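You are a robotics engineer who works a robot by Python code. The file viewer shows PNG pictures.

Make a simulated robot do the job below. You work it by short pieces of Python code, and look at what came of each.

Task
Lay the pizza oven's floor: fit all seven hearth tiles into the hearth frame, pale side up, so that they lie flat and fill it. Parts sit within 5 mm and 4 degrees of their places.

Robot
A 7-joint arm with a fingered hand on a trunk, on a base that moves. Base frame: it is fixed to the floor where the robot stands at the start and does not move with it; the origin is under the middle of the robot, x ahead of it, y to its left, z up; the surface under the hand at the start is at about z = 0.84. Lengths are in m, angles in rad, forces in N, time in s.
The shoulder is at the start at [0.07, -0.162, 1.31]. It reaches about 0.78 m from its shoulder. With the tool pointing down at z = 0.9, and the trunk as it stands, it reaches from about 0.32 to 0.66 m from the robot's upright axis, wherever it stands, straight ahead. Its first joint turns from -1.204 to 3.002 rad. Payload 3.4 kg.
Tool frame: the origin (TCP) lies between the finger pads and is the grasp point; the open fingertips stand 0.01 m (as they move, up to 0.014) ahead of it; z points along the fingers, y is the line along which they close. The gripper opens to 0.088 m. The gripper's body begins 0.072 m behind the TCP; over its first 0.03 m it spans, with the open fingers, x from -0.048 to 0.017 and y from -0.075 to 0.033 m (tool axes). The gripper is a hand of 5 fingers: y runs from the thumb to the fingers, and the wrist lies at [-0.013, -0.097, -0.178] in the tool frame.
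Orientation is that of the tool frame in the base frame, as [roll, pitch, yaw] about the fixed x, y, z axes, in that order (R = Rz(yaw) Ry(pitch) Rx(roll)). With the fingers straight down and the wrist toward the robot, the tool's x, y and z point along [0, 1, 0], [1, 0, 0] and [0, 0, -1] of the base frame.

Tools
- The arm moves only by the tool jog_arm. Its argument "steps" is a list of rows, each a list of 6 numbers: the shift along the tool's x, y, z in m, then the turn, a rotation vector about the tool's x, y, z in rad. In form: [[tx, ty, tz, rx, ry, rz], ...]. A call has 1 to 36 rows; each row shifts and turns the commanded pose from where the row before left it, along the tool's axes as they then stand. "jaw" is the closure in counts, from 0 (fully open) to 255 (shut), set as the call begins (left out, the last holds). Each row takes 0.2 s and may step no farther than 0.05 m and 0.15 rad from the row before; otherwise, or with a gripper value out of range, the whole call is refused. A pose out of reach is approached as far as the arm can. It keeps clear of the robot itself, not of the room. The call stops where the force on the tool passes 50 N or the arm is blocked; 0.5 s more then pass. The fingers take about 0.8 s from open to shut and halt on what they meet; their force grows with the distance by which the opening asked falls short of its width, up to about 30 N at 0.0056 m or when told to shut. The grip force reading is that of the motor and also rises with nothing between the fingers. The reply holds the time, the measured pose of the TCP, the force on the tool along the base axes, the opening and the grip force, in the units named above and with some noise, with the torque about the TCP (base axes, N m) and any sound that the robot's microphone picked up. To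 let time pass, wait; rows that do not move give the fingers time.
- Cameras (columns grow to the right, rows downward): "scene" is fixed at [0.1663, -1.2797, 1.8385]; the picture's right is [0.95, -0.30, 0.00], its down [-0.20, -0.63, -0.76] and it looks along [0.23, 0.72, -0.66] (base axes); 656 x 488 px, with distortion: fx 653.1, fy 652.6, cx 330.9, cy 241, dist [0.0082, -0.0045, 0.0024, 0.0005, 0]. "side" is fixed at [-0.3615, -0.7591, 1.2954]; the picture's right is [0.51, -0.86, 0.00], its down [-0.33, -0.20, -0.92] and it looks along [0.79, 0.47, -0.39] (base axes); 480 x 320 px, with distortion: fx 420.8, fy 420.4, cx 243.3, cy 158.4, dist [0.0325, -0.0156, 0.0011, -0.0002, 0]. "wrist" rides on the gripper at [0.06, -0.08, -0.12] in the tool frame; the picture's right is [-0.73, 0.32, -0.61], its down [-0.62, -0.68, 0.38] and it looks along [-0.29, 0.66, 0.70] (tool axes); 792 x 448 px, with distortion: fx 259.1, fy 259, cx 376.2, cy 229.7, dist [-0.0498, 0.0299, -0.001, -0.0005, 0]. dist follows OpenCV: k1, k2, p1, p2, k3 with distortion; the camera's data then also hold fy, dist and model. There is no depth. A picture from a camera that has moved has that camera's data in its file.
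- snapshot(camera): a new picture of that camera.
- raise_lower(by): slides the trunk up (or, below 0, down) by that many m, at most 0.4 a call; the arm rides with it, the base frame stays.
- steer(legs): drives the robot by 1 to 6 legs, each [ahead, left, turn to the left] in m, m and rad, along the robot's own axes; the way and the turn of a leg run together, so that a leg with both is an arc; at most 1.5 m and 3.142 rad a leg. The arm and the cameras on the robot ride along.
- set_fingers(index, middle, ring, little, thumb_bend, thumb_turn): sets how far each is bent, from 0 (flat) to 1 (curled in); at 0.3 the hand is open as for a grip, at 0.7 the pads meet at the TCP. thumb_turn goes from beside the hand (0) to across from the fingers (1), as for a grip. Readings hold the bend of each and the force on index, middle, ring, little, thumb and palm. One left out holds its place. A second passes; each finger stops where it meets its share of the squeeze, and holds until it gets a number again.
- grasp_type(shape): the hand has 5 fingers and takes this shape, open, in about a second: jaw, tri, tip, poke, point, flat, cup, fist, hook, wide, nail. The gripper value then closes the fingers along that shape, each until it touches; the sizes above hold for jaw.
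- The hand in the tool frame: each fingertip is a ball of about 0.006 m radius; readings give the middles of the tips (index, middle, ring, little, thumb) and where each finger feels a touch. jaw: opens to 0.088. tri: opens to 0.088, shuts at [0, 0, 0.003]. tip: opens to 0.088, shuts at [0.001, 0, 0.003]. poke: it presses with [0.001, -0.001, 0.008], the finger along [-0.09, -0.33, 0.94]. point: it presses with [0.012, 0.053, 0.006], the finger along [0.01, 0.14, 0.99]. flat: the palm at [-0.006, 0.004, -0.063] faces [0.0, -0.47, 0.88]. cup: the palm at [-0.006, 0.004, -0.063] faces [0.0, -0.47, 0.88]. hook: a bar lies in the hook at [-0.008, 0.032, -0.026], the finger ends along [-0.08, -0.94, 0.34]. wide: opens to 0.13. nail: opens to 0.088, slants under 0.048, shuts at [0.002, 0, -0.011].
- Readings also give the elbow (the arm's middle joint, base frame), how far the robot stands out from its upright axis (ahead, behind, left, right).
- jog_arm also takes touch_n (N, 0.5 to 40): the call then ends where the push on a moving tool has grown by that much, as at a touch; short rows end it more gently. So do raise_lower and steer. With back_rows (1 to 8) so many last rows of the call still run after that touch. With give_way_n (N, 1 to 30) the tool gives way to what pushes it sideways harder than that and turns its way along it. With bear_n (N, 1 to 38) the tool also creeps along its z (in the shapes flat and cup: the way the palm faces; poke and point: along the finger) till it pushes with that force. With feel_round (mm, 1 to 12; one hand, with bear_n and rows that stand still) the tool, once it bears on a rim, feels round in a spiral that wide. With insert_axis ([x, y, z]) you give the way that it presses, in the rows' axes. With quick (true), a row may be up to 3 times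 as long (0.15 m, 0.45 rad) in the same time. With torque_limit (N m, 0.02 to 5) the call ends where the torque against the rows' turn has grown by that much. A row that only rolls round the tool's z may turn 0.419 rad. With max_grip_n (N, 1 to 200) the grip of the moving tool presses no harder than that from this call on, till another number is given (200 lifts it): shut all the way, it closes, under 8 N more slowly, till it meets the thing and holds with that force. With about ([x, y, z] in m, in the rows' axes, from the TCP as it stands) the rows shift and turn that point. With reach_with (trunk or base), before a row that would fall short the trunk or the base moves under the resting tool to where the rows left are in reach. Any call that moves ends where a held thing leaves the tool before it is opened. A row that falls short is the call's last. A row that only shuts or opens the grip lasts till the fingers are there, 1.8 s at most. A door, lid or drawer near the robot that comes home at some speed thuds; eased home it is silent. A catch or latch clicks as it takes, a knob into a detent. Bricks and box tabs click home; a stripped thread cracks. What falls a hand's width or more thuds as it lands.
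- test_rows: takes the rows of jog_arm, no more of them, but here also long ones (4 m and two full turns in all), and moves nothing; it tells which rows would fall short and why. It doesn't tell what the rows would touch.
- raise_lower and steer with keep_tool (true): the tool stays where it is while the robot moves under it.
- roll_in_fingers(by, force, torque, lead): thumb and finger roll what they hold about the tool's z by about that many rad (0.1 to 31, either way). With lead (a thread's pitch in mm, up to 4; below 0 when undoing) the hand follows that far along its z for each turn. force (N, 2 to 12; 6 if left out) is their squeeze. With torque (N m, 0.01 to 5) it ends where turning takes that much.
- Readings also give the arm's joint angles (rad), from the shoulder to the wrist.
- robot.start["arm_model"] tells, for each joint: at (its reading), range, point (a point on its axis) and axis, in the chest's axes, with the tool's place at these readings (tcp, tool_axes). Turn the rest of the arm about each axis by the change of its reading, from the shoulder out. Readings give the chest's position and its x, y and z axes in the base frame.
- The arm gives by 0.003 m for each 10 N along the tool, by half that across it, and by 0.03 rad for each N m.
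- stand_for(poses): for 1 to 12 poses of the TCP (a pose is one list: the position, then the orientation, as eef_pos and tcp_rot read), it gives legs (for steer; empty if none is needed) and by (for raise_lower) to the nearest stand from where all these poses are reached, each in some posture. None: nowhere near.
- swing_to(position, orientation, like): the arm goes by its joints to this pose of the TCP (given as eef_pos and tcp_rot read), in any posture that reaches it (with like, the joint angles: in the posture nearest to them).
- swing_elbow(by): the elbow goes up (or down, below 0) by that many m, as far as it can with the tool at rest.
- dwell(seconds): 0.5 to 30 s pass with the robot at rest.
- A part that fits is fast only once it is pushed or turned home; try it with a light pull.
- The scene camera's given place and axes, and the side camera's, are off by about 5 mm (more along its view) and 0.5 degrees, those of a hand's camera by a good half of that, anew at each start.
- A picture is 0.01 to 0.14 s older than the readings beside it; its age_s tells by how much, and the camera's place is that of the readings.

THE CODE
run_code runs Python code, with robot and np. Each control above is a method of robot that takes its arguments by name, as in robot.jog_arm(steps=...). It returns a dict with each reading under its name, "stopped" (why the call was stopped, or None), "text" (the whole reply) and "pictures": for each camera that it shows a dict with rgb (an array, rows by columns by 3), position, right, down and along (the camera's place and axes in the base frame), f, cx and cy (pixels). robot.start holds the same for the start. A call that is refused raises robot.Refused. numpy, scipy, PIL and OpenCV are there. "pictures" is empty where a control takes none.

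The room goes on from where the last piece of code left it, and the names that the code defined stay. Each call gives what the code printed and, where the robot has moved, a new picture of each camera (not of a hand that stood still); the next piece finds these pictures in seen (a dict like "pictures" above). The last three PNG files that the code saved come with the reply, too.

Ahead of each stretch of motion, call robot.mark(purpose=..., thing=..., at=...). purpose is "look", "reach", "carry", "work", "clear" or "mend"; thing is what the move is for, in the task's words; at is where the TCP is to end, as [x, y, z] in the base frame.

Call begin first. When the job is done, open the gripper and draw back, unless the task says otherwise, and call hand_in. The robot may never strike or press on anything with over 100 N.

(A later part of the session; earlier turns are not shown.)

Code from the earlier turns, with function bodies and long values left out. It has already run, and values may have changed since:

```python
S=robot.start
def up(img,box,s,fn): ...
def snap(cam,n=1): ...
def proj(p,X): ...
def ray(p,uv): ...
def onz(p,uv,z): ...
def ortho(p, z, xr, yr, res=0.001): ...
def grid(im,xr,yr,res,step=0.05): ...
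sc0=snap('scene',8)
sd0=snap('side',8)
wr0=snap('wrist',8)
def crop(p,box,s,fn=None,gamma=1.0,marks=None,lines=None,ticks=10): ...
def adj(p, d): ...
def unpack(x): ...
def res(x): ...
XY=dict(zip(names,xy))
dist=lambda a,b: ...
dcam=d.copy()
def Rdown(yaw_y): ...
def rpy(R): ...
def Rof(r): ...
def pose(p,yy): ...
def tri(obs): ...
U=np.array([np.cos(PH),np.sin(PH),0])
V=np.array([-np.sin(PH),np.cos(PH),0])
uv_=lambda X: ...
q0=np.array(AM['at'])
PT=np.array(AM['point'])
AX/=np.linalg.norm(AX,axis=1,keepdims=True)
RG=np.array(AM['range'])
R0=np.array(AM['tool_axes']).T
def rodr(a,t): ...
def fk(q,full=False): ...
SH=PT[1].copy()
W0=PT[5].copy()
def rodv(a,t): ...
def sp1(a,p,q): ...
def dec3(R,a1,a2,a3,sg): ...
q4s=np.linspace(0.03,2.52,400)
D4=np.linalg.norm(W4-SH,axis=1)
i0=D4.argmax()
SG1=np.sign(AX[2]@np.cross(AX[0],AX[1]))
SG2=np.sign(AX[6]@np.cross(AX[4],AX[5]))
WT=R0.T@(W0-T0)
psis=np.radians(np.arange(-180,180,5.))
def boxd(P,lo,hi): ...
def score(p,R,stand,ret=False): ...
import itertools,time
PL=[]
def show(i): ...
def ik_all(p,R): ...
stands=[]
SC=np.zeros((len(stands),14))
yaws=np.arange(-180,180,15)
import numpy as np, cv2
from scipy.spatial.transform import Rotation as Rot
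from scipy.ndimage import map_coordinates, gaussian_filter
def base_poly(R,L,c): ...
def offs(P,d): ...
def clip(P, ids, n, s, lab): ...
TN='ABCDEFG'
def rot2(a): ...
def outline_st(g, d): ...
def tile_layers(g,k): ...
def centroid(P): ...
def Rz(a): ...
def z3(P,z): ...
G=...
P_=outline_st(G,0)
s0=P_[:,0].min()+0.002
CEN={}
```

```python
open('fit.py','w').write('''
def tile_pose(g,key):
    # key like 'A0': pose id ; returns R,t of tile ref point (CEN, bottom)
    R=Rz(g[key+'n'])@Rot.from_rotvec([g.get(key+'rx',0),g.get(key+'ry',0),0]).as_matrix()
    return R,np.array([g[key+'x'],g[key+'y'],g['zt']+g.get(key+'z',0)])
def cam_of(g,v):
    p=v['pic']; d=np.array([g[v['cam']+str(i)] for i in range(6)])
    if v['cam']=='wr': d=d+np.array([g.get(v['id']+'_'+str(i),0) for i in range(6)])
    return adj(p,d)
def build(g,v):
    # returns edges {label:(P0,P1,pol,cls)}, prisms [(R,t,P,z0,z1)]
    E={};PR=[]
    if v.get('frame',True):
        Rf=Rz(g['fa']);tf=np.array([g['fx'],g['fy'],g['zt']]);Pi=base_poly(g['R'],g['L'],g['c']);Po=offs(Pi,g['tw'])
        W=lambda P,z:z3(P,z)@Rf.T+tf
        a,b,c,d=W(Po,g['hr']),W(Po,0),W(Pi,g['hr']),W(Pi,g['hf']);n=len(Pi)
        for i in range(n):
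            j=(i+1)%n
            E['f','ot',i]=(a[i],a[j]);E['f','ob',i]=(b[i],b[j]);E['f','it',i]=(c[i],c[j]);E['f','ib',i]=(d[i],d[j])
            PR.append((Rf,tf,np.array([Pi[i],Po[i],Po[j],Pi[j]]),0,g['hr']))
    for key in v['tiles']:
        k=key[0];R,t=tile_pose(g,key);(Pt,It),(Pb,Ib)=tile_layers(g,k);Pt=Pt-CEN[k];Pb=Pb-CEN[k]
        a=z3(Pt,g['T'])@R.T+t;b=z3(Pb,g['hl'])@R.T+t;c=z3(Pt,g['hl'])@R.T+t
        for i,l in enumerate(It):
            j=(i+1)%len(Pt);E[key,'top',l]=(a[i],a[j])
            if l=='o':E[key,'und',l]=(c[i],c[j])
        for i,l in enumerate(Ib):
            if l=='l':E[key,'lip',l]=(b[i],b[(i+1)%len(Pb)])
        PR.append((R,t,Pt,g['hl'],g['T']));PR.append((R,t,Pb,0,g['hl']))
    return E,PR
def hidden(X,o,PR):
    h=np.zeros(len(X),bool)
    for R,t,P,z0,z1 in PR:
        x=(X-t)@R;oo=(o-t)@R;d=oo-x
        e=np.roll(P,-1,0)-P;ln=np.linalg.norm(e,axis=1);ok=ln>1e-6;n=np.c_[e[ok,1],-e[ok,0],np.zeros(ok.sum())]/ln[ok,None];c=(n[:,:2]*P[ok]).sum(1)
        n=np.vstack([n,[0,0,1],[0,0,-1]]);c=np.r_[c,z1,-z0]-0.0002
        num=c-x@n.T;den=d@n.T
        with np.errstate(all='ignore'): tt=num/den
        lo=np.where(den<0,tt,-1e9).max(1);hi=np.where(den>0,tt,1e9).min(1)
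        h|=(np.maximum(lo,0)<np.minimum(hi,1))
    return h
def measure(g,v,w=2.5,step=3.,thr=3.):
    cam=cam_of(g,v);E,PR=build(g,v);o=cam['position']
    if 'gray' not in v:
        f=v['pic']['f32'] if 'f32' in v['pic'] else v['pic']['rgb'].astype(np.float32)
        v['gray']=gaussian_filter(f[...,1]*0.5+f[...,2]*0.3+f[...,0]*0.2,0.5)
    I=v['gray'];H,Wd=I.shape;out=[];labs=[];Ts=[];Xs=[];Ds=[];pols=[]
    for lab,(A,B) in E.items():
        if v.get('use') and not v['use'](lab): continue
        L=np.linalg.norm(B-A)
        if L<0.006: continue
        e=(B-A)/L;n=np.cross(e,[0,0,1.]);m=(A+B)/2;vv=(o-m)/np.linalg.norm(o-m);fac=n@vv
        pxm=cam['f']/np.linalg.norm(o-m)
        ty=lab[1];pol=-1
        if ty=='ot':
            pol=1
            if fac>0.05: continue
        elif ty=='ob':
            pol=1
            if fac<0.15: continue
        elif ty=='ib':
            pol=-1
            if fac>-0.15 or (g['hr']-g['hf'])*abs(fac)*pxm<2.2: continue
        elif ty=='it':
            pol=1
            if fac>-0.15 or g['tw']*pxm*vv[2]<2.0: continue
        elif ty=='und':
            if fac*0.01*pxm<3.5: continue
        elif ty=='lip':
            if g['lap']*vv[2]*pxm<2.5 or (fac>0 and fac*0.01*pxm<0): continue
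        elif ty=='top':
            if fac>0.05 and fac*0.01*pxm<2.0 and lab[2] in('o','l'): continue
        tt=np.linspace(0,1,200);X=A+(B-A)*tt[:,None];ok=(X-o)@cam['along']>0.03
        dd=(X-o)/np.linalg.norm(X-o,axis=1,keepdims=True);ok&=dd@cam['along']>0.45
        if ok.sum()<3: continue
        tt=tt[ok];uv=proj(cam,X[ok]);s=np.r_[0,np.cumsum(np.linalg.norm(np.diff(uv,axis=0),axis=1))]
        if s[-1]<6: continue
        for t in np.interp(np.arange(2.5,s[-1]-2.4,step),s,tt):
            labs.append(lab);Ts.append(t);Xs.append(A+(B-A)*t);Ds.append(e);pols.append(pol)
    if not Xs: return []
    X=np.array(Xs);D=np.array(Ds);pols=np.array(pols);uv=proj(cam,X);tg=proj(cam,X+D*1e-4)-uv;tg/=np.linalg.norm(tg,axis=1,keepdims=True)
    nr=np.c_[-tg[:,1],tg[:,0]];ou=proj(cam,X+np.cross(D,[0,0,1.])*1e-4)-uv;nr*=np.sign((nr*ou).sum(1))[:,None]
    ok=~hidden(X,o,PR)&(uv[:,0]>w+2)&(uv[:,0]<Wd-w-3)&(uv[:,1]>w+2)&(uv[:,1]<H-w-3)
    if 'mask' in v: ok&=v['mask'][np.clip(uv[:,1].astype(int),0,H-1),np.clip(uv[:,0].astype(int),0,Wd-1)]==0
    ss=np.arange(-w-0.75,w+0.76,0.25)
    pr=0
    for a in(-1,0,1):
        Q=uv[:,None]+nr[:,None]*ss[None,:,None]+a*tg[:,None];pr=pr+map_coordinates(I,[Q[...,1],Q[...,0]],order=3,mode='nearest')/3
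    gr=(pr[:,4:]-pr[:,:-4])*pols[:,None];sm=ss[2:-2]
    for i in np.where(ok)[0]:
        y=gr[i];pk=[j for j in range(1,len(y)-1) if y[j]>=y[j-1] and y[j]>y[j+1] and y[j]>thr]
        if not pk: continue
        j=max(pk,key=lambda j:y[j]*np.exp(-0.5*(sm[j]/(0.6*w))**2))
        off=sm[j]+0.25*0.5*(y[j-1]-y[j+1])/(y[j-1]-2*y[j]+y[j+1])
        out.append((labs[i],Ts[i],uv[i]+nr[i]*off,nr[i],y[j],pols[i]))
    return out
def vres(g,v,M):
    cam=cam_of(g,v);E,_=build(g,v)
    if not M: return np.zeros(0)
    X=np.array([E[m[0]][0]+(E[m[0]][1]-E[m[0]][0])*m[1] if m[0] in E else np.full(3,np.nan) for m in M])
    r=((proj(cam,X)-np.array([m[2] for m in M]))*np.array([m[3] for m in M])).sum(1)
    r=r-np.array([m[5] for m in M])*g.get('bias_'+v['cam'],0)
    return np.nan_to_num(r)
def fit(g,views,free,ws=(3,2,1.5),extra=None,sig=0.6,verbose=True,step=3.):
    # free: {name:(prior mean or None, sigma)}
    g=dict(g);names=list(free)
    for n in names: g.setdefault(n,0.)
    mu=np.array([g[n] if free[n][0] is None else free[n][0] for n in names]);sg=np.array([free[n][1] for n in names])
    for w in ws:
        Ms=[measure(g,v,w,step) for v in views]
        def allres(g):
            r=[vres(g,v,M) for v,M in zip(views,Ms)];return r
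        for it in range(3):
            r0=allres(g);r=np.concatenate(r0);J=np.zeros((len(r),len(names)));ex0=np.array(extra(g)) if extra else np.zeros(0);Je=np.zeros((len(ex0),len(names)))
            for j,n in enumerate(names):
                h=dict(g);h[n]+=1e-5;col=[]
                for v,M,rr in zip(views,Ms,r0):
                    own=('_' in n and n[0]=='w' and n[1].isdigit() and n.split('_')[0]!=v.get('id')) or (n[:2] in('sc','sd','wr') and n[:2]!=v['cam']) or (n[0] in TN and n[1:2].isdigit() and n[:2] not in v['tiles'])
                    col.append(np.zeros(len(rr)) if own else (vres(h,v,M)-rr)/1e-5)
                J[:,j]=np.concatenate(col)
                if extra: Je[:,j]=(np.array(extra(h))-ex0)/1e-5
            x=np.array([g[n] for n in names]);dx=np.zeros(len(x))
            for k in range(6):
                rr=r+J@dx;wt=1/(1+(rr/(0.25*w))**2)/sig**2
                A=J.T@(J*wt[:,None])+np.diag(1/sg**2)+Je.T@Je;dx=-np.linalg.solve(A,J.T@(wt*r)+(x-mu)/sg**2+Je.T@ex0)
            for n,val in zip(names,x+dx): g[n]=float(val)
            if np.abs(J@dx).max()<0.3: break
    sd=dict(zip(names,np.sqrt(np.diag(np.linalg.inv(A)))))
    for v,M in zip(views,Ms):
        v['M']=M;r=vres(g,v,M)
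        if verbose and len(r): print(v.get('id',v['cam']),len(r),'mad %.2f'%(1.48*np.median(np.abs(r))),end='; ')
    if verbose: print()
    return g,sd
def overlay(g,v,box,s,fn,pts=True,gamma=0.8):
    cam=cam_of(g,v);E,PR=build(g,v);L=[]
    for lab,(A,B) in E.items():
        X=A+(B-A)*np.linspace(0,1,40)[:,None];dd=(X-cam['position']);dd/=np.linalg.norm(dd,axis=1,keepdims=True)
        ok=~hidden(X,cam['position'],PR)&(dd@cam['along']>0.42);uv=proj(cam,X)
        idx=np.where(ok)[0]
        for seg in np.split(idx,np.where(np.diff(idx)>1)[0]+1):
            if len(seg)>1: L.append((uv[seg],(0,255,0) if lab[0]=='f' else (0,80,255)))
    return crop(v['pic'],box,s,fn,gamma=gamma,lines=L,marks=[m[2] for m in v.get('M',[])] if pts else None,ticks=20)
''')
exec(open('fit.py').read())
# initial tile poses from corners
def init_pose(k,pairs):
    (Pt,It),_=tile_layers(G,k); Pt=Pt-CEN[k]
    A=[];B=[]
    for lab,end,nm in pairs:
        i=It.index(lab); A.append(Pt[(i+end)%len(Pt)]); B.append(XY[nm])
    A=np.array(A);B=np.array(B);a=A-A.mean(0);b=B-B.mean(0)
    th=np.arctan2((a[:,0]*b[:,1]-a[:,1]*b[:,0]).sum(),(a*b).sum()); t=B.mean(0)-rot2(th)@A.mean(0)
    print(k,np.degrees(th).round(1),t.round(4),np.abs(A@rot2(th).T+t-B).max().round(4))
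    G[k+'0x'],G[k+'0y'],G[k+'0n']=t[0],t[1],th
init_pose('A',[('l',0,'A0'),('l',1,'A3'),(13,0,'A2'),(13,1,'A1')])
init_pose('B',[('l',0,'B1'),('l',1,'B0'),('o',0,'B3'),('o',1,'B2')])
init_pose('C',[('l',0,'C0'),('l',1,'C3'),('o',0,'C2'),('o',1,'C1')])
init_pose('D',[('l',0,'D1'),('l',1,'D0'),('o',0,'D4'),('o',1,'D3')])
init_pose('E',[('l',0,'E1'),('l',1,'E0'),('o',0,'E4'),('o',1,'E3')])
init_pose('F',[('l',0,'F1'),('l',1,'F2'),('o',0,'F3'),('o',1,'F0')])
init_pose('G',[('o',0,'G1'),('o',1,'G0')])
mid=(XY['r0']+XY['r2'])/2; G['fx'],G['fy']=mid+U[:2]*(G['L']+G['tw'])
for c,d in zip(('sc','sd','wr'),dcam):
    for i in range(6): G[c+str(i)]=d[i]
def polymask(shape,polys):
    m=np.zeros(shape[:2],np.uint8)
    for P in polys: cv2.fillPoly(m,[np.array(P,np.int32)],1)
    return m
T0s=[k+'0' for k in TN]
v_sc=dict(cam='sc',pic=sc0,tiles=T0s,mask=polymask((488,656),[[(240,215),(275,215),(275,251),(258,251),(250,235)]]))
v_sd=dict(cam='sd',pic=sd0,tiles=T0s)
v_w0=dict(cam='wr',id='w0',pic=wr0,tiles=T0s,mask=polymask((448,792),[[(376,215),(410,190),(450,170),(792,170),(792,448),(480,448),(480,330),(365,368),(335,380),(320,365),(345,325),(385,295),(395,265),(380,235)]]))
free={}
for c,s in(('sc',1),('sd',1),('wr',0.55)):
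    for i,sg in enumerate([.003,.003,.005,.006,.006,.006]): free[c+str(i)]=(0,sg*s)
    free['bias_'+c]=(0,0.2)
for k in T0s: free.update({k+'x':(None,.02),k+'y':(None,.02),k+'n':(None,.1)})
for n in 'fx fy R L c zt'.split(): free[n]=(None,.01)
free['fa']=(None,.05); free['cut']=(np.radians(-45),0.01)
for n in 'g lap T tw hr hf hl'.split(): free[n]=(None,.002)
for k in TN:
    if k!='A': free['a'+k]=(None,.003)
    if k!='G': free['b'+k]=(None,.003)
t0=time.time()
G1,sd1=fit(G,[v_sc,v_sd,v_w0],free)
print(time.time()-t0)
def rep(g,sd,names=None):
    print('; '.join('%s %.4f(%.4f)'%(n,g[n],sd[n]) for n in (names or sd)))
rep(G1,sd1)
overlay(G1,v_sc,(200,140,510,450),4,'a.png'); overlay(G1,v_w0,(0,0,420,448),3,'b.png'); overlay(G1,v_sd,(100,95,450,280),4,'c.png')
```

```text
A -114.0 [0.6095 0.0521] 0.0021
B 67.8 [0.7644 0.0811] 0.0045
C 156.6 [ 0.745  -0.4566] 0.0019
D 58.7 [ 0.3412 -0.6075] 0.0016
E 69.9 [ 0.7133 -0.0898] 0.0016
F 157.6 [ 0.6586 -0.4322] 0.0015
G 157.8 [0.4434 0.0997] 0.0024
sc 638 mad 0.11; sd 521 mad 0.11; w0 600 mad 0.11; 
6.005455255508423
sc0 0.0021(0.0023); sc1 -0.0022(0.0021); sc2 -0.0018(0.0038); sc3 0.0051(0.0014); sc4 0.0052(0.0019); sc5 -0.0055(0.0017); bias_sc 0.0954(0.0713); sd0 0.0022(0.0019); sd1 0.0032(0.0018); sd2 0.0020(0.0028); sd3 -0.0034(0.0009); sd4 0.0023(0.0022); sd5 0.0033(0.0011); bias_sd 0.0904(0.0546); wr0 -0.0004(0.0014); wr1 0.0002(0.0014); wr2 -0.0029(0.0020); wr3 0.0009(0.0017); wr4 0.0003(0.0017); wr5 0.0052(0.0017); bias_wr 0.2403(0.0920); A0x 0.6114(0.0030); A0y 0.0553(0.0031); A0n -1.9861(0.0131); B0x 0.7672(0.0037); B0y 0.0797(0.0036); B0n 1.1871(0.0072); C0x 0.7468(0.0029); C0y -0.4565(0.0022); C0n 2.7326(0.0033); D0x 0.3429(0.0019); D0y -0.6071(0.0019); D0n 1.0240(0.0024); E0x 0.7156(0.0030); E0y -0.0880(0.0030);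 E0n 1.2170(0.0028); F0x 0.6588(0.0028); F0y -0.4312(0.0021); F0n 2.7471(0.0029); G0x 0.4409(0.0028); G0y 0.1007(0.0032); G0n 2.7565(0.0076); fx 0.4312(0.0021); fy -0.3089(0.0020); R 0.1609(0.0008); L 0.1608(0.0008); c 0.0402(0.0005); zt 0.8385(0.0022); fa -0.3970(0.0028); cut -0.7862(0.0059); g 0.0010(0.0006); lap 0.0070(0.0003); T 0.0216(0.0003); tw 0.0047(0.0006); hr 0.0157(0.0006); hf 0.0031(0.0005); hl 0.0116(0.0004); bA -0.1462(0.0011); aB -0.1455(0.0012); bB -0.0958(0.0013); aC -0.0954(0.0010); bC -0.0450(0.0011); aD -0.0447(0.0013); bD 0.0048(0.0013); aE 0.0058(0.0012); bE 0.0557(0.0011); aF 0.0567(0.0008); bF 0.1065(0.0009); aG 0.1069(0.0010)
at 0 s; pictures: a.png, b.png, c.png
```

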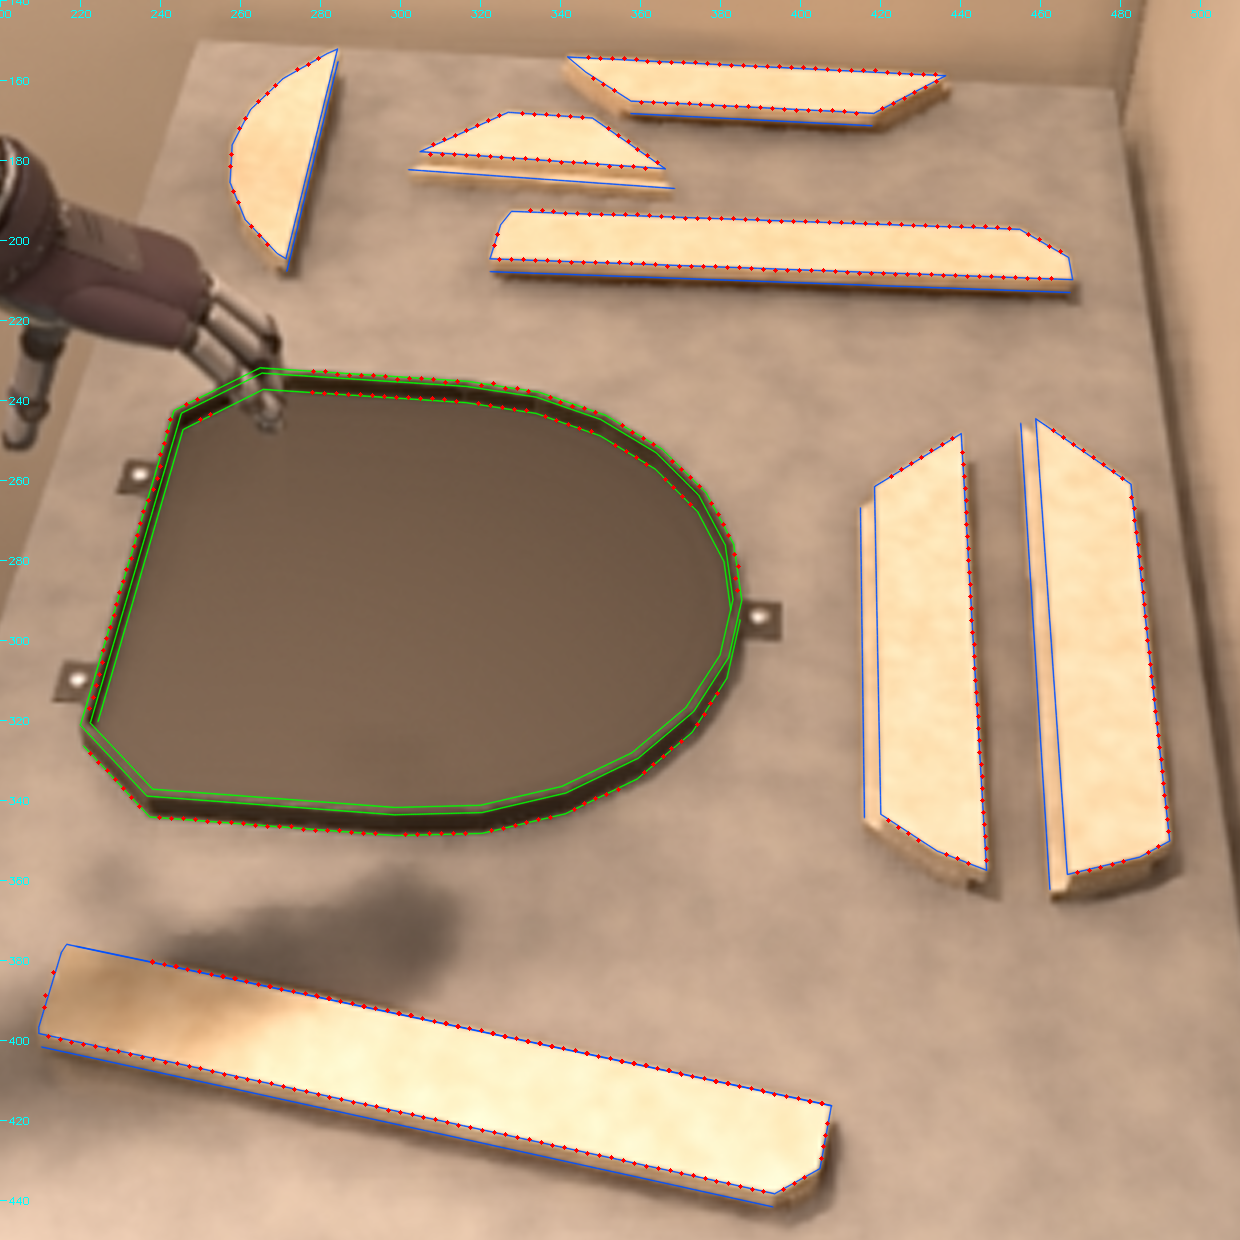

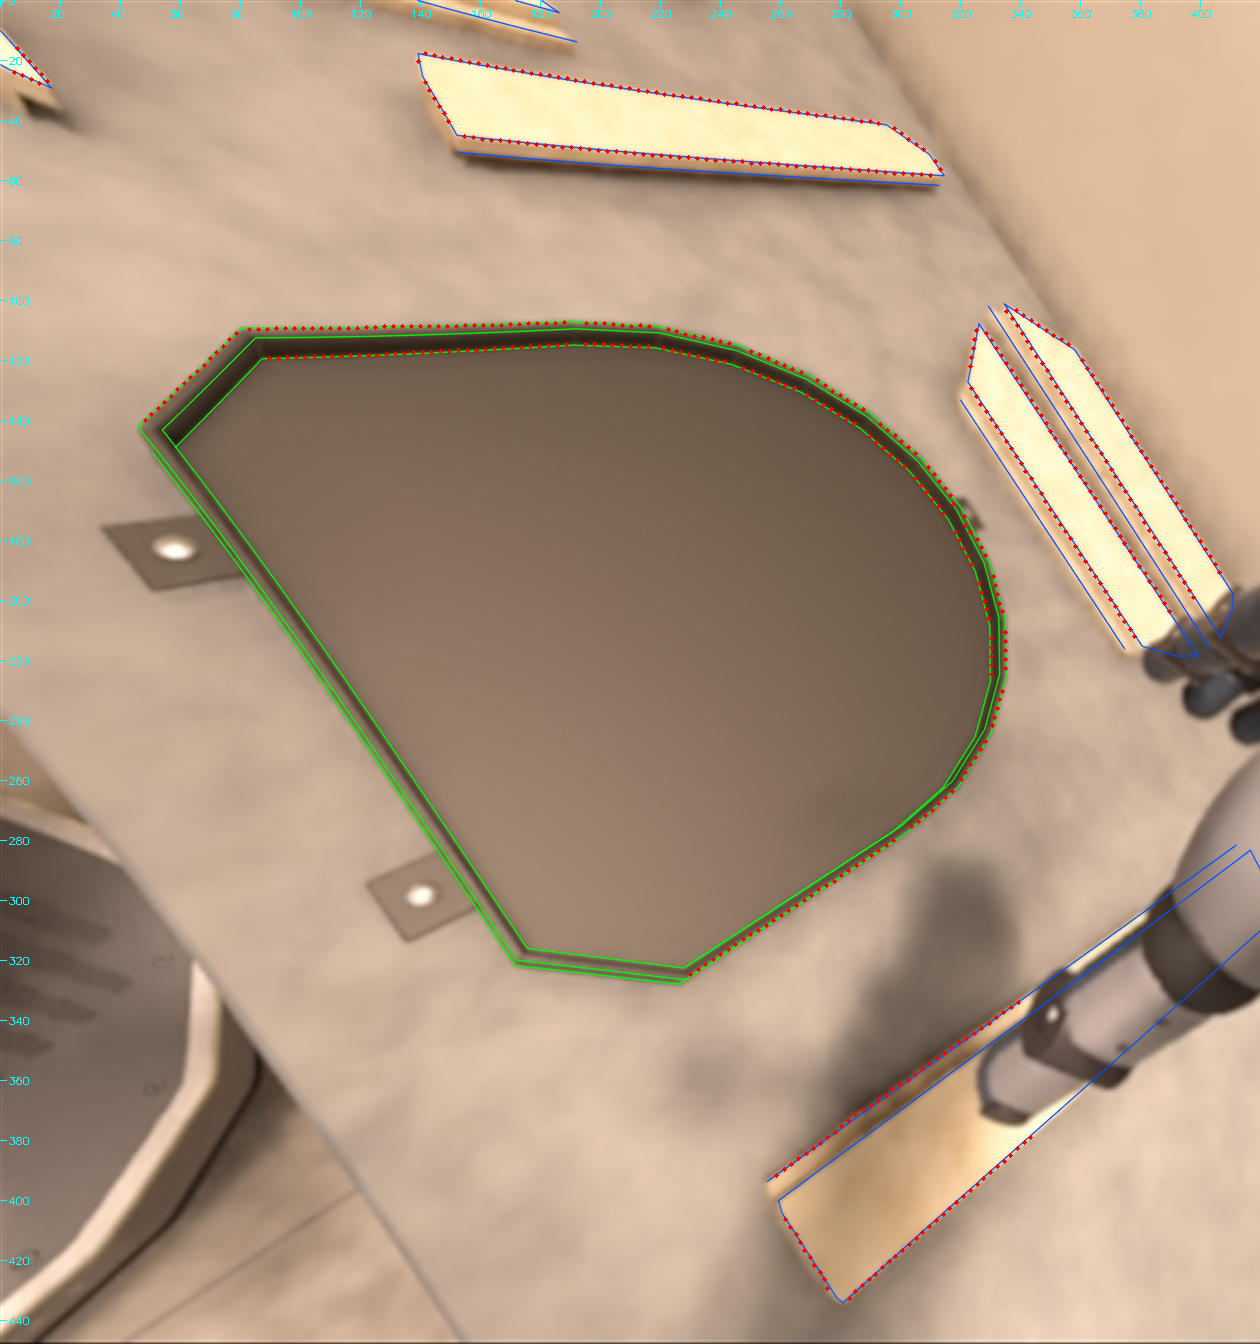

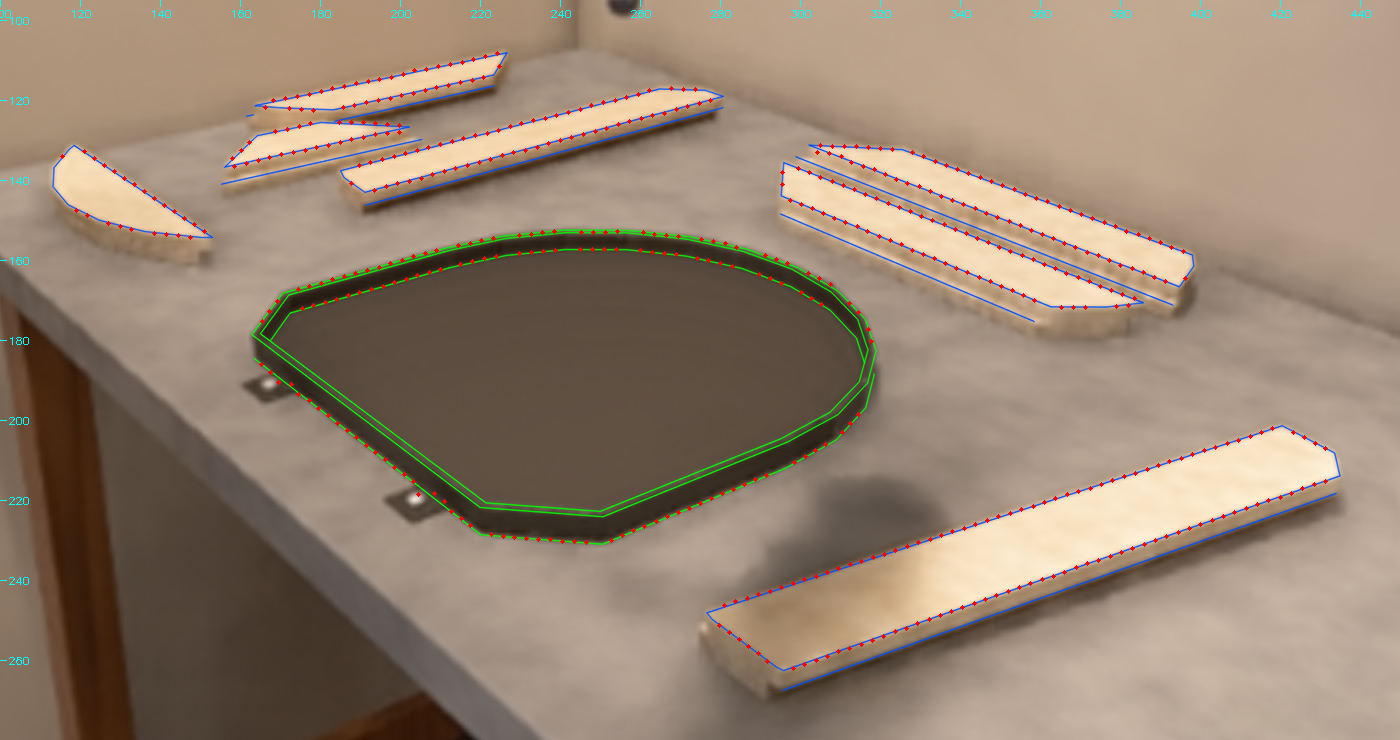

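```python
G=G1
sc=cam_of(G,v_sc); sd=cam_of(G,v_sd)
# wall corner: two vertical planes
def hdir(p,uv): d=ray(p,uv)[0]; return d[:2]/np.linalg.norm(d[:2])
a=hdir(sc,(497,70)); b=hdir(sd,(244.3,70))
t=np.linalg.solve(np.c_[a,-b],sd['position'][:2]-sc['position'][:2]); print('wall corner uv',uv_(np.r_[sc['position'][:2]+a*t[0],0]))
def ik_all(p,R):
    W=p+R@WT; dd=np.linalg.norm(W-SH)
    if dd>D4.max() or dd<D4[-1]: return None
    q4=np.interp(-dd,-D4[i0:],q4s[i0:]); R4=rodr(AX[3],q4-q0[3]); w=R4@(W0-PT[3])+PT[3]-SH; w/=np.linalg.norm(w)
    n=(W-SH)/dd; e=PT[3]-SH; e1=e-(e@w)*w; e1/=np.linalg.norm(e1); A=np.stack([w,e1,np.cross(w,e1)],1)
    dn=np.array([0,0,-1.]); f1=dn-(dn@n)*n; f1/=np.linalg.norm(f1); B=np.stack([n,f1,np.cross(n,f1)],1)
    Rs=rodv(n,psis)@(B@A.T)
    Rw=np.swapaxes(Rs@R4,-1,-2)@(R@R0.T)
    mid=RG.mean(1); wrap=lambda Q,m:(Q-m+np.pi)%(2*np.pi)-np.pi+m
    c=[wrap(dec3(Rs,*AX[:3],s*SG1)+q0[:3],mid[:3]) for s in(1,-1)]
    m=[np.minimum(x-RG[:3,0],RG[:3,1]-x).min(1)-10*(x[:,2]>0.3) for x in c]
    Q=np.c_[np.where((m[0]>=m[1])[:,None],c[0],c[1]),np.full(len(psis),q4),wrap(dec3(Rw,*AX[4:],SG2)+q0[4:],mid[4:])]
    return Q,Rs@e+SH,W
def Rx(a): return rodr(np.array([1.,0,0]),a)
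NA=G['fa']+G['cut']
def slot(k): 
    xy=np.array([G['fx'],G['fy']])+rot2(NA)@CEN[k]; return xy
def keyposes(k,opt):
    n=np.degrees(G[k+'0n']); y0=n if opt==1 else n-180; y1=np.degrees(NA)+(0 if opt==1 else 180)
    tilt=0 if k=='A' else np.radians(9)*(1 if opt==1 else -1)
    p0=np.array([G[k+'0x'],G[k+'0y'],0.865]); p1=np.r_[slot(k),0.872]
    return [(p0,Rdown(y0)),(p0+[0,0,.05],Rdown(y0)),(p1,Rdown(y1)@Rx(tilt)),(p1+[0,0,.04],Rdown(y1)@Rx(tilt))]
print((Rdown(0)@Rx(0.15))[:,1])
opts=[('A',2),('B',1),('C',2),('D',1),('D',2),('E',1),('F',2),('G',2)]
KP=[keyposes(*o) for o in opts]
stands=[]
for u in np.arange(-0.1,0.31,0.05):
  for v in np.arange(-0.25,0.16,0.05):
    if np.hypot(max(0.30-u,0),0.33-v)<0.29: continue
    for h in np.radians([-45,-22.7,0,20,40,60]):
      for cz in(1.22,1.31,1.38):
        X=u*U+v*V; stands.append((X[0],X[1],h,cz))
t0=time.time()
SC=np.zeros((len(stands),16))
for i,st in enumerate(stands):
    for j,kp in enumerate(KP):
        for m in(0,1):
            s=score(*kp[2*m],st)
            if s>0: s=min(s,score(*kp[2*m+1],st))
            SC[i,2*j+m]=s
print(time.time()-t0,opts)
def top(cols,n=4):
    print('--',cols)
    for i in np.argsort(-SC[:,cols].min(1))[:n]: show(i)
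top([0,1,2,3]);top([0,1,2]);top([2,3]);top([3]);top([4,5,8,9]);top([10,11]);top([4,5,8,9,10,11,12,13]);top([10,11,12,13]);top([14,15]);top([12,13,14,15]);top([14])
```

```text
wall corner uv [0.934 0.455 0.   ]
[ 0.98877108  0.         -0.14943813]
40.787667751312256 [('A', 2), ('B', 1), ('C', 2), ('D', 1), ('D', 2), ('E', 1), ('F', 2), ('G', 2)]
-- [0, 1, 2, 3]
uv [0.1 0.1] xy [0.131 0.054] h 60 z 1.38 [ 0.36  0.48  0.34  0.26 -1.    0.08 -1.    0.48 -1.   -1.    0.27  0.58 -1.   -1.   -0.09 -1.  ]
uv [0.05 0.15] xy [0.104 0.119] h 40 z 1.31 [ 0.7   0.31  0.36  0.23 -1.    0.05 -1.    0.57 -1.   -0.26  0.32  0.76 -1.   -1.   -0.02 -1.  ]
uv [-0.    0.15] xy [0.058 0.138] h 40 z 1.22 [ 0.59  0.33  0.23  0.15 -1.   -0.04 -1.    0.52 -1.   -0.38  0.13  0.58 -1.   -1.   -1.   -1.  ]
uv [0.1 0.1] xy [0.131 0.054] h 40 z 1.38 [ 0.78  0.27  0.14  0.16 -1.    0.2  -1.    0.34 -1.    0.08  0.39  0.17 -1.   -1.   -0.01 -1.  ]
-- [0, 1, 2]
uv [0.15 0.05] xy [ 0.158 -0.012] h 60 z 1.38 [ 0.63  0.56  0.61  0.02 -1.    0.3  -1.    0.31 -1.    0.15  0.36  0.45  0.33 -1.   -0.05 -1.  ]
uv [0.05 0.15] xy [0.104 0.119] h 40 z 1.22 [ 0.51  0.46  0.67  0.01 -1.    0.07 -1.    0.39 -1.   -0.12  0.36  0.59  0.03 -1.   -1.   -1.  ]
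uv [0.1  0.05] xy [0.112 0.008] h 60 z 1.31 [ 0.57  0.45  0.63  0.08 -1.    0.1  -1.   -0.13 -1.   -0.01  0.52  0.19  0.37 -1.   -0.09 -1.  ]
uv [0.15 0.05] xy [ 0.158 -0.012] h 40 z 1.38 [ 0.7   0.45  0.42  0.01 -1.    0.25 -1.    0.24  0.41  0.26  0.75  0.33  0.27 -1.   -0.03 -1.  ]
-- [2, 3]
uv [0.05 0.1 ] xy [0.085 0.073] h 60 z 1.31 [ 0.04 -0.    0.3   0.27 -1.   -0.03 -1.   -0.08 -1.   -1.    0.19  0.57 -1.   -1.   -0.09 -1.  ]
uv [0.1 0.1] xy [0.131 0.054] h 60 z 1.38 [ 0.36  0.48  0.34  0.26 -1.    0.08 -1.    0.48 -1.   -1.    0.27  0.58 -1.   -1.   -0.09 -1.  ]
uv [0.05 0.15] xy [0.104 0.119] h 40 z 1.31 [ 0.7   0.31  0.36  0.23 -1.    0.05 -1.    0.57 -1.   -0.26  0.32  0.76 -1.   -1.   -0.02 -1.  ]
uv [-0.    0.15] xy [0.058 0.138] h 60 z 1.22 [ 0.47  0.09  0.23  0.31 -1.   -0.32 -1.    0.   -1.   -1.   -1.    0.2  -1.   -1.   -1.   -1.  ]
-- [3]
uv [-0.1   0.15] xy [-0.034  0.177] h 60 z 1.38 [-1.   -1.   -1.    0.73 -1.   -1.   -1.    0.22 -1.   -1.   -1.   -1.   -1.   -1.    0.23 -1.  ]
uv [-0.1   0.15] xy [-0.034  0.177] h 60 z 1.22 [ 0.52  0.09 -1.    0.65 -1.   -1.   -1.    0.13 -1.   -1.   -1.    0.35 -1.   -1.    0.05 -1.  ]
uv [-0.    0.15] xy [0.058 0.138] h 60 z 1.38 [ 0.31  0.25 -1.    0.61 -1.   -1.   -1.    0.64 -1.   -1.   -1.    0.5  -1.   -1.    0.07 -1.  ]
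uv [-0.   0.1] xy [0.039 0.092] h 60 z 1.38 [ 0.44  0.29 -1.    0.61 -1.   -1.   -1.    0.73 -1.   -1.   -1.    0.69 -1.   -1.    0.   -1.  ]
-- [4, 5, 8, 9]
uv [ 0.2 -0.2] xy [ 0.107 -0.262] h 40 z 1.38 [ 0.38  0.44 -1.    0.09  0.69  0.54  0.09  0.03  0.5   0.59  0.11  0.04  0.52  0.36 -1.    0.33]
uv [ 0.25 -0.25] xy [ 0.134 -0.327] h 60 z 1.38 [ 0.59  0.38 -1.    0.15  0.52  0.44  0.07  0.09  0.45  0.49  0.55  0.07  0.26  0.28 -1.    0.17]
uv [ 0.2 -0.2] xy [ 0.107 -0.262] h 60 z 1.38 [ 0.69  0.36 -1.    0.1   0.44  0.54 -0.05  0.09  0.65  0.45  0.51  0.13  0.02  0.18  0.13  0.13]
uv [ 0.2  -0.25] xy [ 0.088 -0.308] h 40 z 1.38 [-1.    0.55 -1.    0.14  0.61  0.59  0.2   0.08  0.44  0.61 -1.    0.09  0.47  0.58 -1.    0.51]
-- [10, 11]
uv [0.1 0.1] xy [0.131 0.054] h 60 z 1.31 [ 0.36 -0.08  0.65  0.16 -1.   -0.01 -1.    0.36 -1.   -0.05  0.52  0.48 -1.   -1.   -0.14 -1.  ]
uv [0.05 0.05] xy [0.065 0.027] h 60 z 1.22 [ 0.57  0.4   0.58 -1.   -1.    0.09 -1.    0.3  -1.   -0.02  0.48  0.5   0.33 -1.   -0.19 -1.  ]
uv [0.05 0.15] xy [0.104 0.119] h 20 z 1.22 [ 0.62  0.38  0.45 -1.   -1.    0.15 -1.    0.27  0.19  0.    0.48  0.48  0.37 -1.   -0.11 -1.  ]
uv [0.05 0.1 ] xy [0.085 0.073] h 40 z 1.22 [ 0.56  0.35  0.61 -1.   -1.    0.17 -1.    0.25  0.23  0.03  0.52  0.45  0.47 -1.   -0.16 -1.  ]
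-- [4, 5, 8, 9, 10, 11, 12, 13]
uv [ 0.2  -0.05] xy [ 0.165 -0.123] h 60 z 1.38 [ 0.67  0.33  0.52 -0.03  0.49  0.55 -1.    0.05  0.56  0.43  0.58  0.21  0.41  0.14  0.02 -0.04]
uv [0.2  0.05] xy [ 0.204 -0.031] h 20 z 1.38 [ 0.6   0.33  0.35 -0.03  0.49  0.35 -1.    0.1   0.11  0.21  0.72  0.16  0.83  0.24 -0.08  0.02]
uv [0.2  0.05] xy [ 0.204 -0.031] h 0 z 1.38 [ 0.38  0.37 -1.   -0.09  0.27  0.69 -1.    0.02  0.38  0.55  0.47  0.11  0.8   0.27 -0.14  0.04]
uv [ 0.25 -0.  ] xy [ 0.231 -0.096] h 60 z 1.38 [ 0.47  0.19  0.85 -0.03  0.68  0.38 -1.   -0.01  0.51  0.4   0.29  0.11  0.42  0.17 -0.   -0.04]
-- [10, 11, 12, 13]
uv [0.2  0.05] xy [ 0.204 -0.031] h 20 z 1.38 [ 0.6   0.33  0.35 -0.03  0.49  0.35 -1.    0.1   0.11  0.21  0.72  0.16  0.83  0.24 -0.08  0.02]
uv [ 0.15 -0.  ] xy [ 0.138 -0.058] h 20 z 1.38 [ 0.54  0.41 -1.   -0.01 -1.    0.64 -1.   -0.02  0.04  0.52  0.42  0.14  0.83  0.2  -0.02 -0.14]
uv [ 0.2  -0.05] xy [ 0.165 -0.123] h 60 z 1.38 [ 0.67  0.33  0.52 -0.03  0.49  0.55 -1.    0.05  0.56  0.43  0.58  0.21  0.41  0.14  0.02 -0.04]
uv [ 0.15 -0.05] xy [ 0.119 -0.104] h 40 z 1.38 [ 0.69  0.38 -1.   -0.01  0.19  0.1  -1.    0.09  0.46  0.02  0.56  0.13  0.42  0.15 -0.07 -0.02]
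-- [14, 15]
uv [ 0.1 -0.2] xy [ 0.015 -0.223] h 40 z 1.22 [ 0.65  0.19 -1.    0.02  0.64  0.38  0.14  0.01  0.23  0.4   0.21  0.06  0.62  0.29  0.13  0.2 ]
uv [ 0.2 -0.2] xy [ 0.107 -0.262] h 60 z 1.38 [ 0.69  0.36 -1.    0.1   0.44  0.54 -0.05  0.09  0.65  0.45  0.51  0.13  0.02  0.18  0.13  0.13]
uv [ 0.1 -0.2] xy [ 0.015 -0.223] h 40 z 1.31 [ 0.34  0.41 -1.    0.07  0.16  0.6   0.08  0.02  0.08  0.38 -1.   -0.01  0.7   0.24  0.13  0.21]
uv [ 0.1  -0.25] xy [-0.004 -0.269] h 40 z 1.22 [ 0.3   0.32 -1.    0.06  0.55  0.43  0.2   0.01  0.2   0.45 -1.    0.04  0.42  0.24  0.12  0.19]
-- [12, 13, 14, 15]
uv [ 0.1 -0.2] xy [ 0.015 -0.223] h 40 z 1.22 [ 0.65  0.19 -1.    0.02  0.64  0.38  0.14  0.01  0.23  0.4   0.21  0.06  0.62  0.29  0.13  0.2 ]
uv [ 0.1 -0.2] xy [ 0.015 -0.223] h 40 z 1.31 [ 0.34  0.41 -1.    0.07  0.16  0.6   0.08  0.02  0.08  0.38 -1.   -0.01  0.7   0.24  0.13  0.21]
uv [ 0.1  -0.25] xy [-0.004 -0.269] h 40 z 1.22 [ 0.3   0.32 -1.    0.06  0.55  0.43  0.2   0.01  0.2   0.45 -1.    0.04  0.42  0.24  0.12  0.19]
uv [ 0.1  -0.15] xy [ 0.034 -0.177] h 40 z 1.22 [ 0.73  0.1  -1.   -0.03  0.67  0.36  0.09 -1.    0.28  0.35  0.56  0.    0.75  0.25  0.12  0.12]
-- [14]
uv [-0.1  -0.15] xy [-0.15 -0.1 ] h 60 z 1.38 [-1.    0.44 -1.    0.33 -1.   -1.   -1.    0.08 -1.   -1.   -1.    0.55 -1.   -1.    0.34 -1.  ]
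uv [-0.1 -0.1] xy [-0.131 -0.054] h 40 z 1.38 [-1.    0.5  -1.    0.29 -1.   -1.   -1.    0.51 -1.   -1.   -1.    0.64 -1.   -1.    0.32 -1.  ]
uv [-0.1  -0.05] xy [-0.112 -0.008] h 20 z 1.38 [-1.    0.45 -1.    0.29 -1.   -1.   -1.    0.44 -1.   -1.   -1.    0.55 -1.   -1.    0.31 -1.  ]
uv [-0.1 -0.1] xy [-0.131 -0.054] h 60 z 1.38 [-1.    0.26 -1.    0.17 -1.   -1.   -1.    0.17 -1.   -1.   -1.    0.42 -1.   -1.    0.31 -1.  ]
at 0 s; pictures: none, as the robot has not moved
```

```python
def rel_rows(poses,start):
    rows=[];p0,R0_=start
    for p,R in poses:
        rows.append([float(x) for x in np.r_[R0_.T@(p-p0),Rot.from_matrix(R0_.T@R).as_rotvec()]]); p0,R0_=p,R
    return rows
def cur(r): return np.array(r['eef_pos'],float),Rof(r['tcp_rot'])
def tomy(pose_,stand):
    x,y,h,cz=stand; Rb=Rz(h); o=np.array([x,y,cz])
    r=last; oc=np.array(r['chest position']); Rc=np.array(r['chest axes']).T
    return oc+Rc@(Rb.T@(pose_[0]-o)),Rc@Rb.T@pose_[1]
last=S
def lin(a,b,n,dyaw=None):
    # a,b: (p,yaw,tilt)
    return [(a[0]+(b[0]-a[0])*t,Rdown(a[1]+(b[1]-a[1])*t)@Rx(np.radians(a[2]+(b[2]-a[2])*t))) for t in np.linspace(0,1,n+1)[1:]]
def pk(k,z): return np.array([G[k+'0x'],G[k+'0y'],z])
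def sl(k,z): return np.r_[slot(k),z]
def dry(seq,stand,n=3):
    ps=[]
    for a,b in zip(seq[:-1],seq[1:]): ps+=lin(a,b,max(1,int(np.ceil(abs(a[1]-b[1])/50))))
    ps=[(seq[0][0],Rdown(seq[0][1])@Rx(np.radians(seq[0][2])))]+ps
    r=robot.test_rows(steps=rel_rows([tomy(p,stand) for p in ps],cur(last)))
    print(len(ps),r['text']); return r
S1=(0.104,0.119,np.radians(40),1.31)
seq=[(pk('A',0.93),66,0),(pk('A',0.865),66,0),(pk('A',0.92),66,0),(sl('A',0.92),112,0),(sl('A',0.868),112,0),(sl('A',0.93),112,0),(pk('B',0.93),68,0),(pk('B',0.865),68,0),(pk('B',0.92),68,0),(np.array([0.66,-0.05,0.92]),50,0),(sl('B',0.91),-67.7,9),(sl('B',0.872),-67.7,9)]
r=dry(seq,S1); print({k:v for k,v in r.items() if k not in('text','pictures')})
```

```text
14 would fall short: row 13, 14 (row 13: joint 1, 5 at its end (1 is at the shoulder); short by 0.072 m and 0.489 rad; another posture of the arm reaches the last pose; with reach_with the robot looks for a place from which the rows are in reach)
fingertips at the last pose, as now bent (base frame): [[0.002, -0.476, 0.861], [-0.011, -0.472, 0.86], [-0.025, -0.469, 0.863], [-0.037, -0.465, 0.879], [0.027, -0.381, 0.878]]
{'stopped': None, 'would fall short': 'row 13, 14 (row 13: joint 1, 5 at its end (1 is at the shoulder); short by 0.072 m and 0.489 rad; another posture of the arm reaches the last pose; with reach_with the robot looks for a place from which the rows are in reach)', 'fingertips at the last pose, as now bent (base frame)': [[0.002, -0.476, 0.861], [-0.011, -0.472, 0.86], [-0.025, -0.469, 0.863], [-0.037, -0.465, 0.879], [0.027, -0.381, 0.878]]}
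at 0 s; pictures: scene, wrist, side
```

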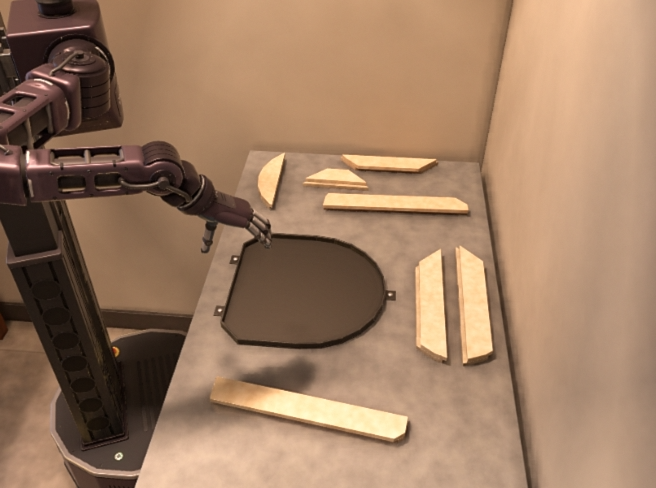

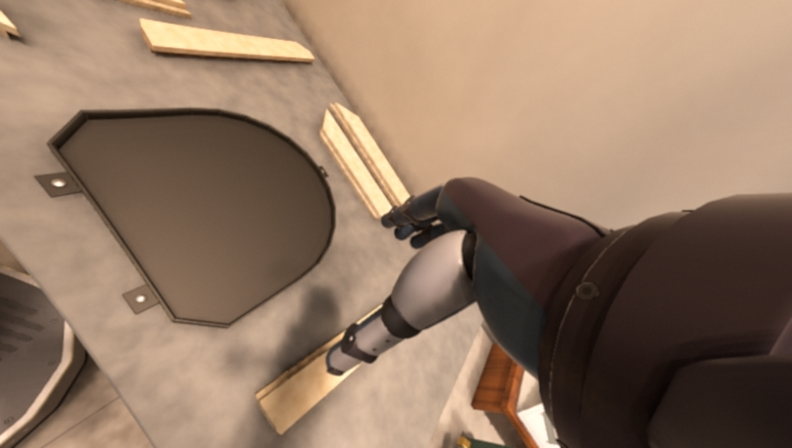

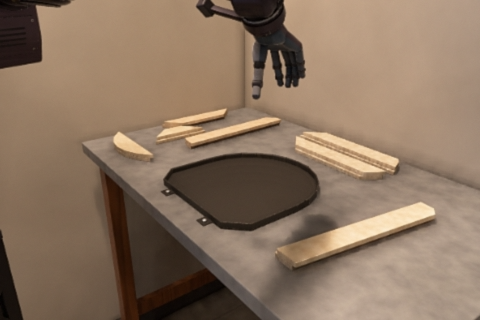

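```python
def postures(p,R,stand,every=3):
    x,y,h,cz=stand; Rb=Rz(h); o=np.array([x,y,cz])
    Q,E,W=ik_all(Rb.T@(p-o),Rb.T@R); m=score(p,R,stand,True)[3]
    for i in range(0,len(psis),every):
        if m[i]>-0.3: print(round(np.degrees(psis[i])),Q[i].round(2),E[i].round(2),m[i].round(2))
print('A place');postures(sl('A',0.87),Rdown(112),S1)
print('B pick');postures(pk('B',0.865),Rdown(68),S1)
print('B place');postures(sl('B',0.872),Rdown(-67.7)@Rx(0.157),S1)
```

```text
A place
-180 [ 1.14  1.79 -2.72  1.73 -3.01 -0.58  3.13] [ 0.01 -0.46  0.  ] -0.15
-165 [ 1.38  1.96 -2.76  1.73  2.8  -0.61 -2.78] [-0.04 -0.45 -0.  ] -0.2
-150 [ 1.54  2.12 -2.72  1.73  2.41 -0.71 -2.48] [-0.08 -0.43 -0.02] -0.15
-135 [ 1.68  2.29 -2.64  1.73  2.13 -0.88 -2.29] [-0.12 -0.4  -0.04] -0.08
-120 [ 1.81  2.44 -2.55  1.73  1.91 -1.07 -2.17] [-0.14 -0.37 -0.08] 0.02
-105 [ 1.95  2.59 -2.44  1.73  1.74 -1.28 -2.12] [-0.16 -0.34 -0.11] -0.02
-90 [ 2.09  2.72 -2.32  1.73  1.58 -1.49 -2.1 ] [-0.16 -0.3  -0.15] -0.16
-75 [ 2.24  2.84 -2.18  1.73  1.43 -1.7  -2.11] [-0.14 -0.27 -0.19] -0.29
165 [ 0.18  1.64 -1.95  1.73 -2.58 -0.66  2.78] [ 0.06 -0.47 -0.  ] 0.22
B pick
-165 [ 1.27  0.88 -2.67  0.71 -2.47 -0.7  -1.98] [ 0.26 -0.39 -0.08] -0.11
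-150 [ 1.19  0.95 -2.36  0.71 -2.82 -0.65 -1.84] [ 0.25 -0.4  -0.09] 0.04
-135 [ 1.07  1.   -2.01  0.71  3.09 -0.64 -1.67] [ 0.23 -0.4  -0.1 ] -0.23
-120 [ 0.92  1.02 -1.64  0.71  2.72 -0.66 -1.52] [ 0.22 -0.41 -0.11] 0.14
-105 [ 0.76  1.01 -1.26  0.71  2.38 -0.71 -1.39] [ 0.21 -0.41 -0.13] 0.36
-90 [ 0.63  0.97 -0.9   0.71  2.07 -0.79 -1.3 ] [ 0.2  -0.4  -0.15] 0.36
-75 [ 0.54  0.9  -0.57  0.71  1.8  -0.88 -1.25] [ 0.2  -0.39 -0.16] 0.36
-60 [ 0.48  0.83 -0.28  0.71  1.55 -0.98 -1.24] [ 0.19 -0.38 -0.18] 0.36
-45 [ 0.46  0.75 -0.02  0.71  1.31 -1.08 -1.26] [ 0.2  -0.37 -0.19] 0.34
-30 [ 0.47  0.66  0.22  0.71  1.09 -1.17 -1.3 ] [ 0.21 -0.35 -0.2 ] 0.24
B place
-150 [ 1.57  2.24 -2.82  2.16  0.14 -1.05  2.6 ] [-0.11 -0.41 -0.03] -0.25
-135 [ 1.68  2.44 -2.74  2.16  0.19 -1.09  2.33] [-0.15 -0.37 -0.05] -0.18
-120 [ 1.79  2.63 -2.65  2.16  0.21 -1.14  2.06] [-0.18 -0.32 -0.08] -0.09
-105 [ 1.91  2.82 -2.55  2.16  0.22 -1.19  1.8 ] [-0.19 -0.27 -0.12] -0.25
165 [ 0.68  1.64 -2.42  2.16 -0.03 -1.   -2.82] [ 0.05 -0.47 -0.01] 0.14
at 0 s; pictures: none, as the robot has not moved
```

```python
def dry(seq,stand,pre=None):
    ps=[]
    for a,b in zip(seq[:-1],seq[1:]): ps+=lin(a,b,max(1,int(np.ceil(abs(a[1]-b[1])/50))))
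    ps=[(seq[0][0],Rdown(seq[0][1])@Rx(np.radians(seq[0][2])))]+ps
    ps=[tomy(p,stand) for p in ps]
    if pre: ps=pre+ps
    r=robot.test_rows(steps=rel_rows(ps,cur(last)))
    return r.get('would fall short',r['text'].split('\n')[0]),ps
def mk(u,v,h,cz): X=u*U+v*V; return (X[0],X[1],np.radians(h),cz)
seqAB=[(pk('A',0.93),66,0),(pk('A',0.865),66,0),(sl('A',0.91),112,0),(sl('A',0.868),112,0),(pk('B',0.92),68,0),(pk('B',0.865),68,0),(np.array([0.66,-0.05,0.92]),50,0),(sl('B',0.90),-67.7,9),(sl('B',0.872),-67.7,9)]
t0=time.time()
for u,v in[(0.05,0.15),(0.1,0.1),(0.0,0.15),(0.15,0.08)]:
  for h in(0,20,40):
    for cz in(1.2,1.3,1.38):
        st=mk(u,v,h,cz)
        if min(score(pk('B',0.865),Rdown(68),st),score(pk('B',0.9),Rdown(68),st))<0.05: continue
        s,_=dry(seqAB,st); print(u,v,h,cz,s[:150])
print(time.time()-t0)
```

```text
0.05 0.15 20 1.2 row 10, 11 (row 10: joint 4 at its end (1 is at the shoulder); short by 0.09 m and 0.576 rad; the last pose is in reach with the trunk moved by 0.05 m
0.05 0.15 40 1.2 row 10 (row 10: joint 4 at its end (1 is at the shoulder); short by 0.052 m and 0.349 rad; another posture of the arm reaches the last pose; with reac
0.05 0.15 40 1.3 row 3 (row 3: joint 1, 6 at its end (1 is at the shoulder); short by 0.03 m and 0.07 rad; another posture of the arm reaches the last pose; with reach
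0.1 0.1 20 1.2 row 9, 10, 11 (row 9: joint 4 at its end (1 is at the shoulder); short by 0.07 m and 0.454 rad; the last pose is in reach with the trunk moved by 0.1 
0.1 0.1 20 1.3 row 10, 11 (row 10: joint 3, 6 at its end (1 is at the shoulder); short by 0.076 m and 0.506 rad; another posture of the arm reaches the last pose; wi
0.1 0.1 40 1.2 row 9, 10, 11 (row 9: joint 4 at its end (1 is at the shoulder); short by 0.087 m and 0.559 rad; the last pose is in reach with the trunk moved by 0.1
0.1 0.1 40 1.3 row 5, 6, 7, 10, 11 (row 5: joint 1, 7 at its end (1 is at the shoulder); short by 0.223 m and 0.367 rad; another posture of the arm reaches the last 
0.1 0.1 40 1.38 every row is in reach
0.0 0.15 40 1.2 every row is in reach
0.15 0.08 0 1.2 row 3, 9, 10, 11 (row 3: joint 4 at its end (1 is at the shoulder); short by 0.012 m and 0.035 rad; no clear posture reaches the last pose from here; 
0.15 0.08 20 1.2 row 3, 8, 9, 10, 11 (row 3: joint 4 at its end (1 is at the shoulder); short by 0.112 m and 0.279 rad; no clear posture reaches the last pose from her
0.15 0.08 20 1.3 row 9, 10, 11 (row 9: joint 6 at its end (1 is at the shoulder); short by 0.046 m and 0.297 rad; the last pose is in reach with the trunk moved by 0.0
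0.15 0.08 40 1.2 row 3, 8, 9, 10, 11 (row 3: joint 4 at its end (1 is at the shoulder); short by 0.14 m and 0.332 rad; the last pose is in reach with the trunk moved b
0.15 0.08 40 1.3 row 5, 6, 7, 9, 10, 11 (row 5: joint 1 at its end (1 is at the shoulder); short by 0.161 m and 0.262 rad; the last pose is in reach with the trunk mov
0.15 0.08 40 1.38 row 5, 6, 7, 9 (row 5: joint 3, 7 at its end (1 is at the shoulder); short by 0.129 m and 0.209 rad; another posture of the arm reaches the last pose;
6.800037384033203
at 0 s; pictures: scene, wrist, side
```

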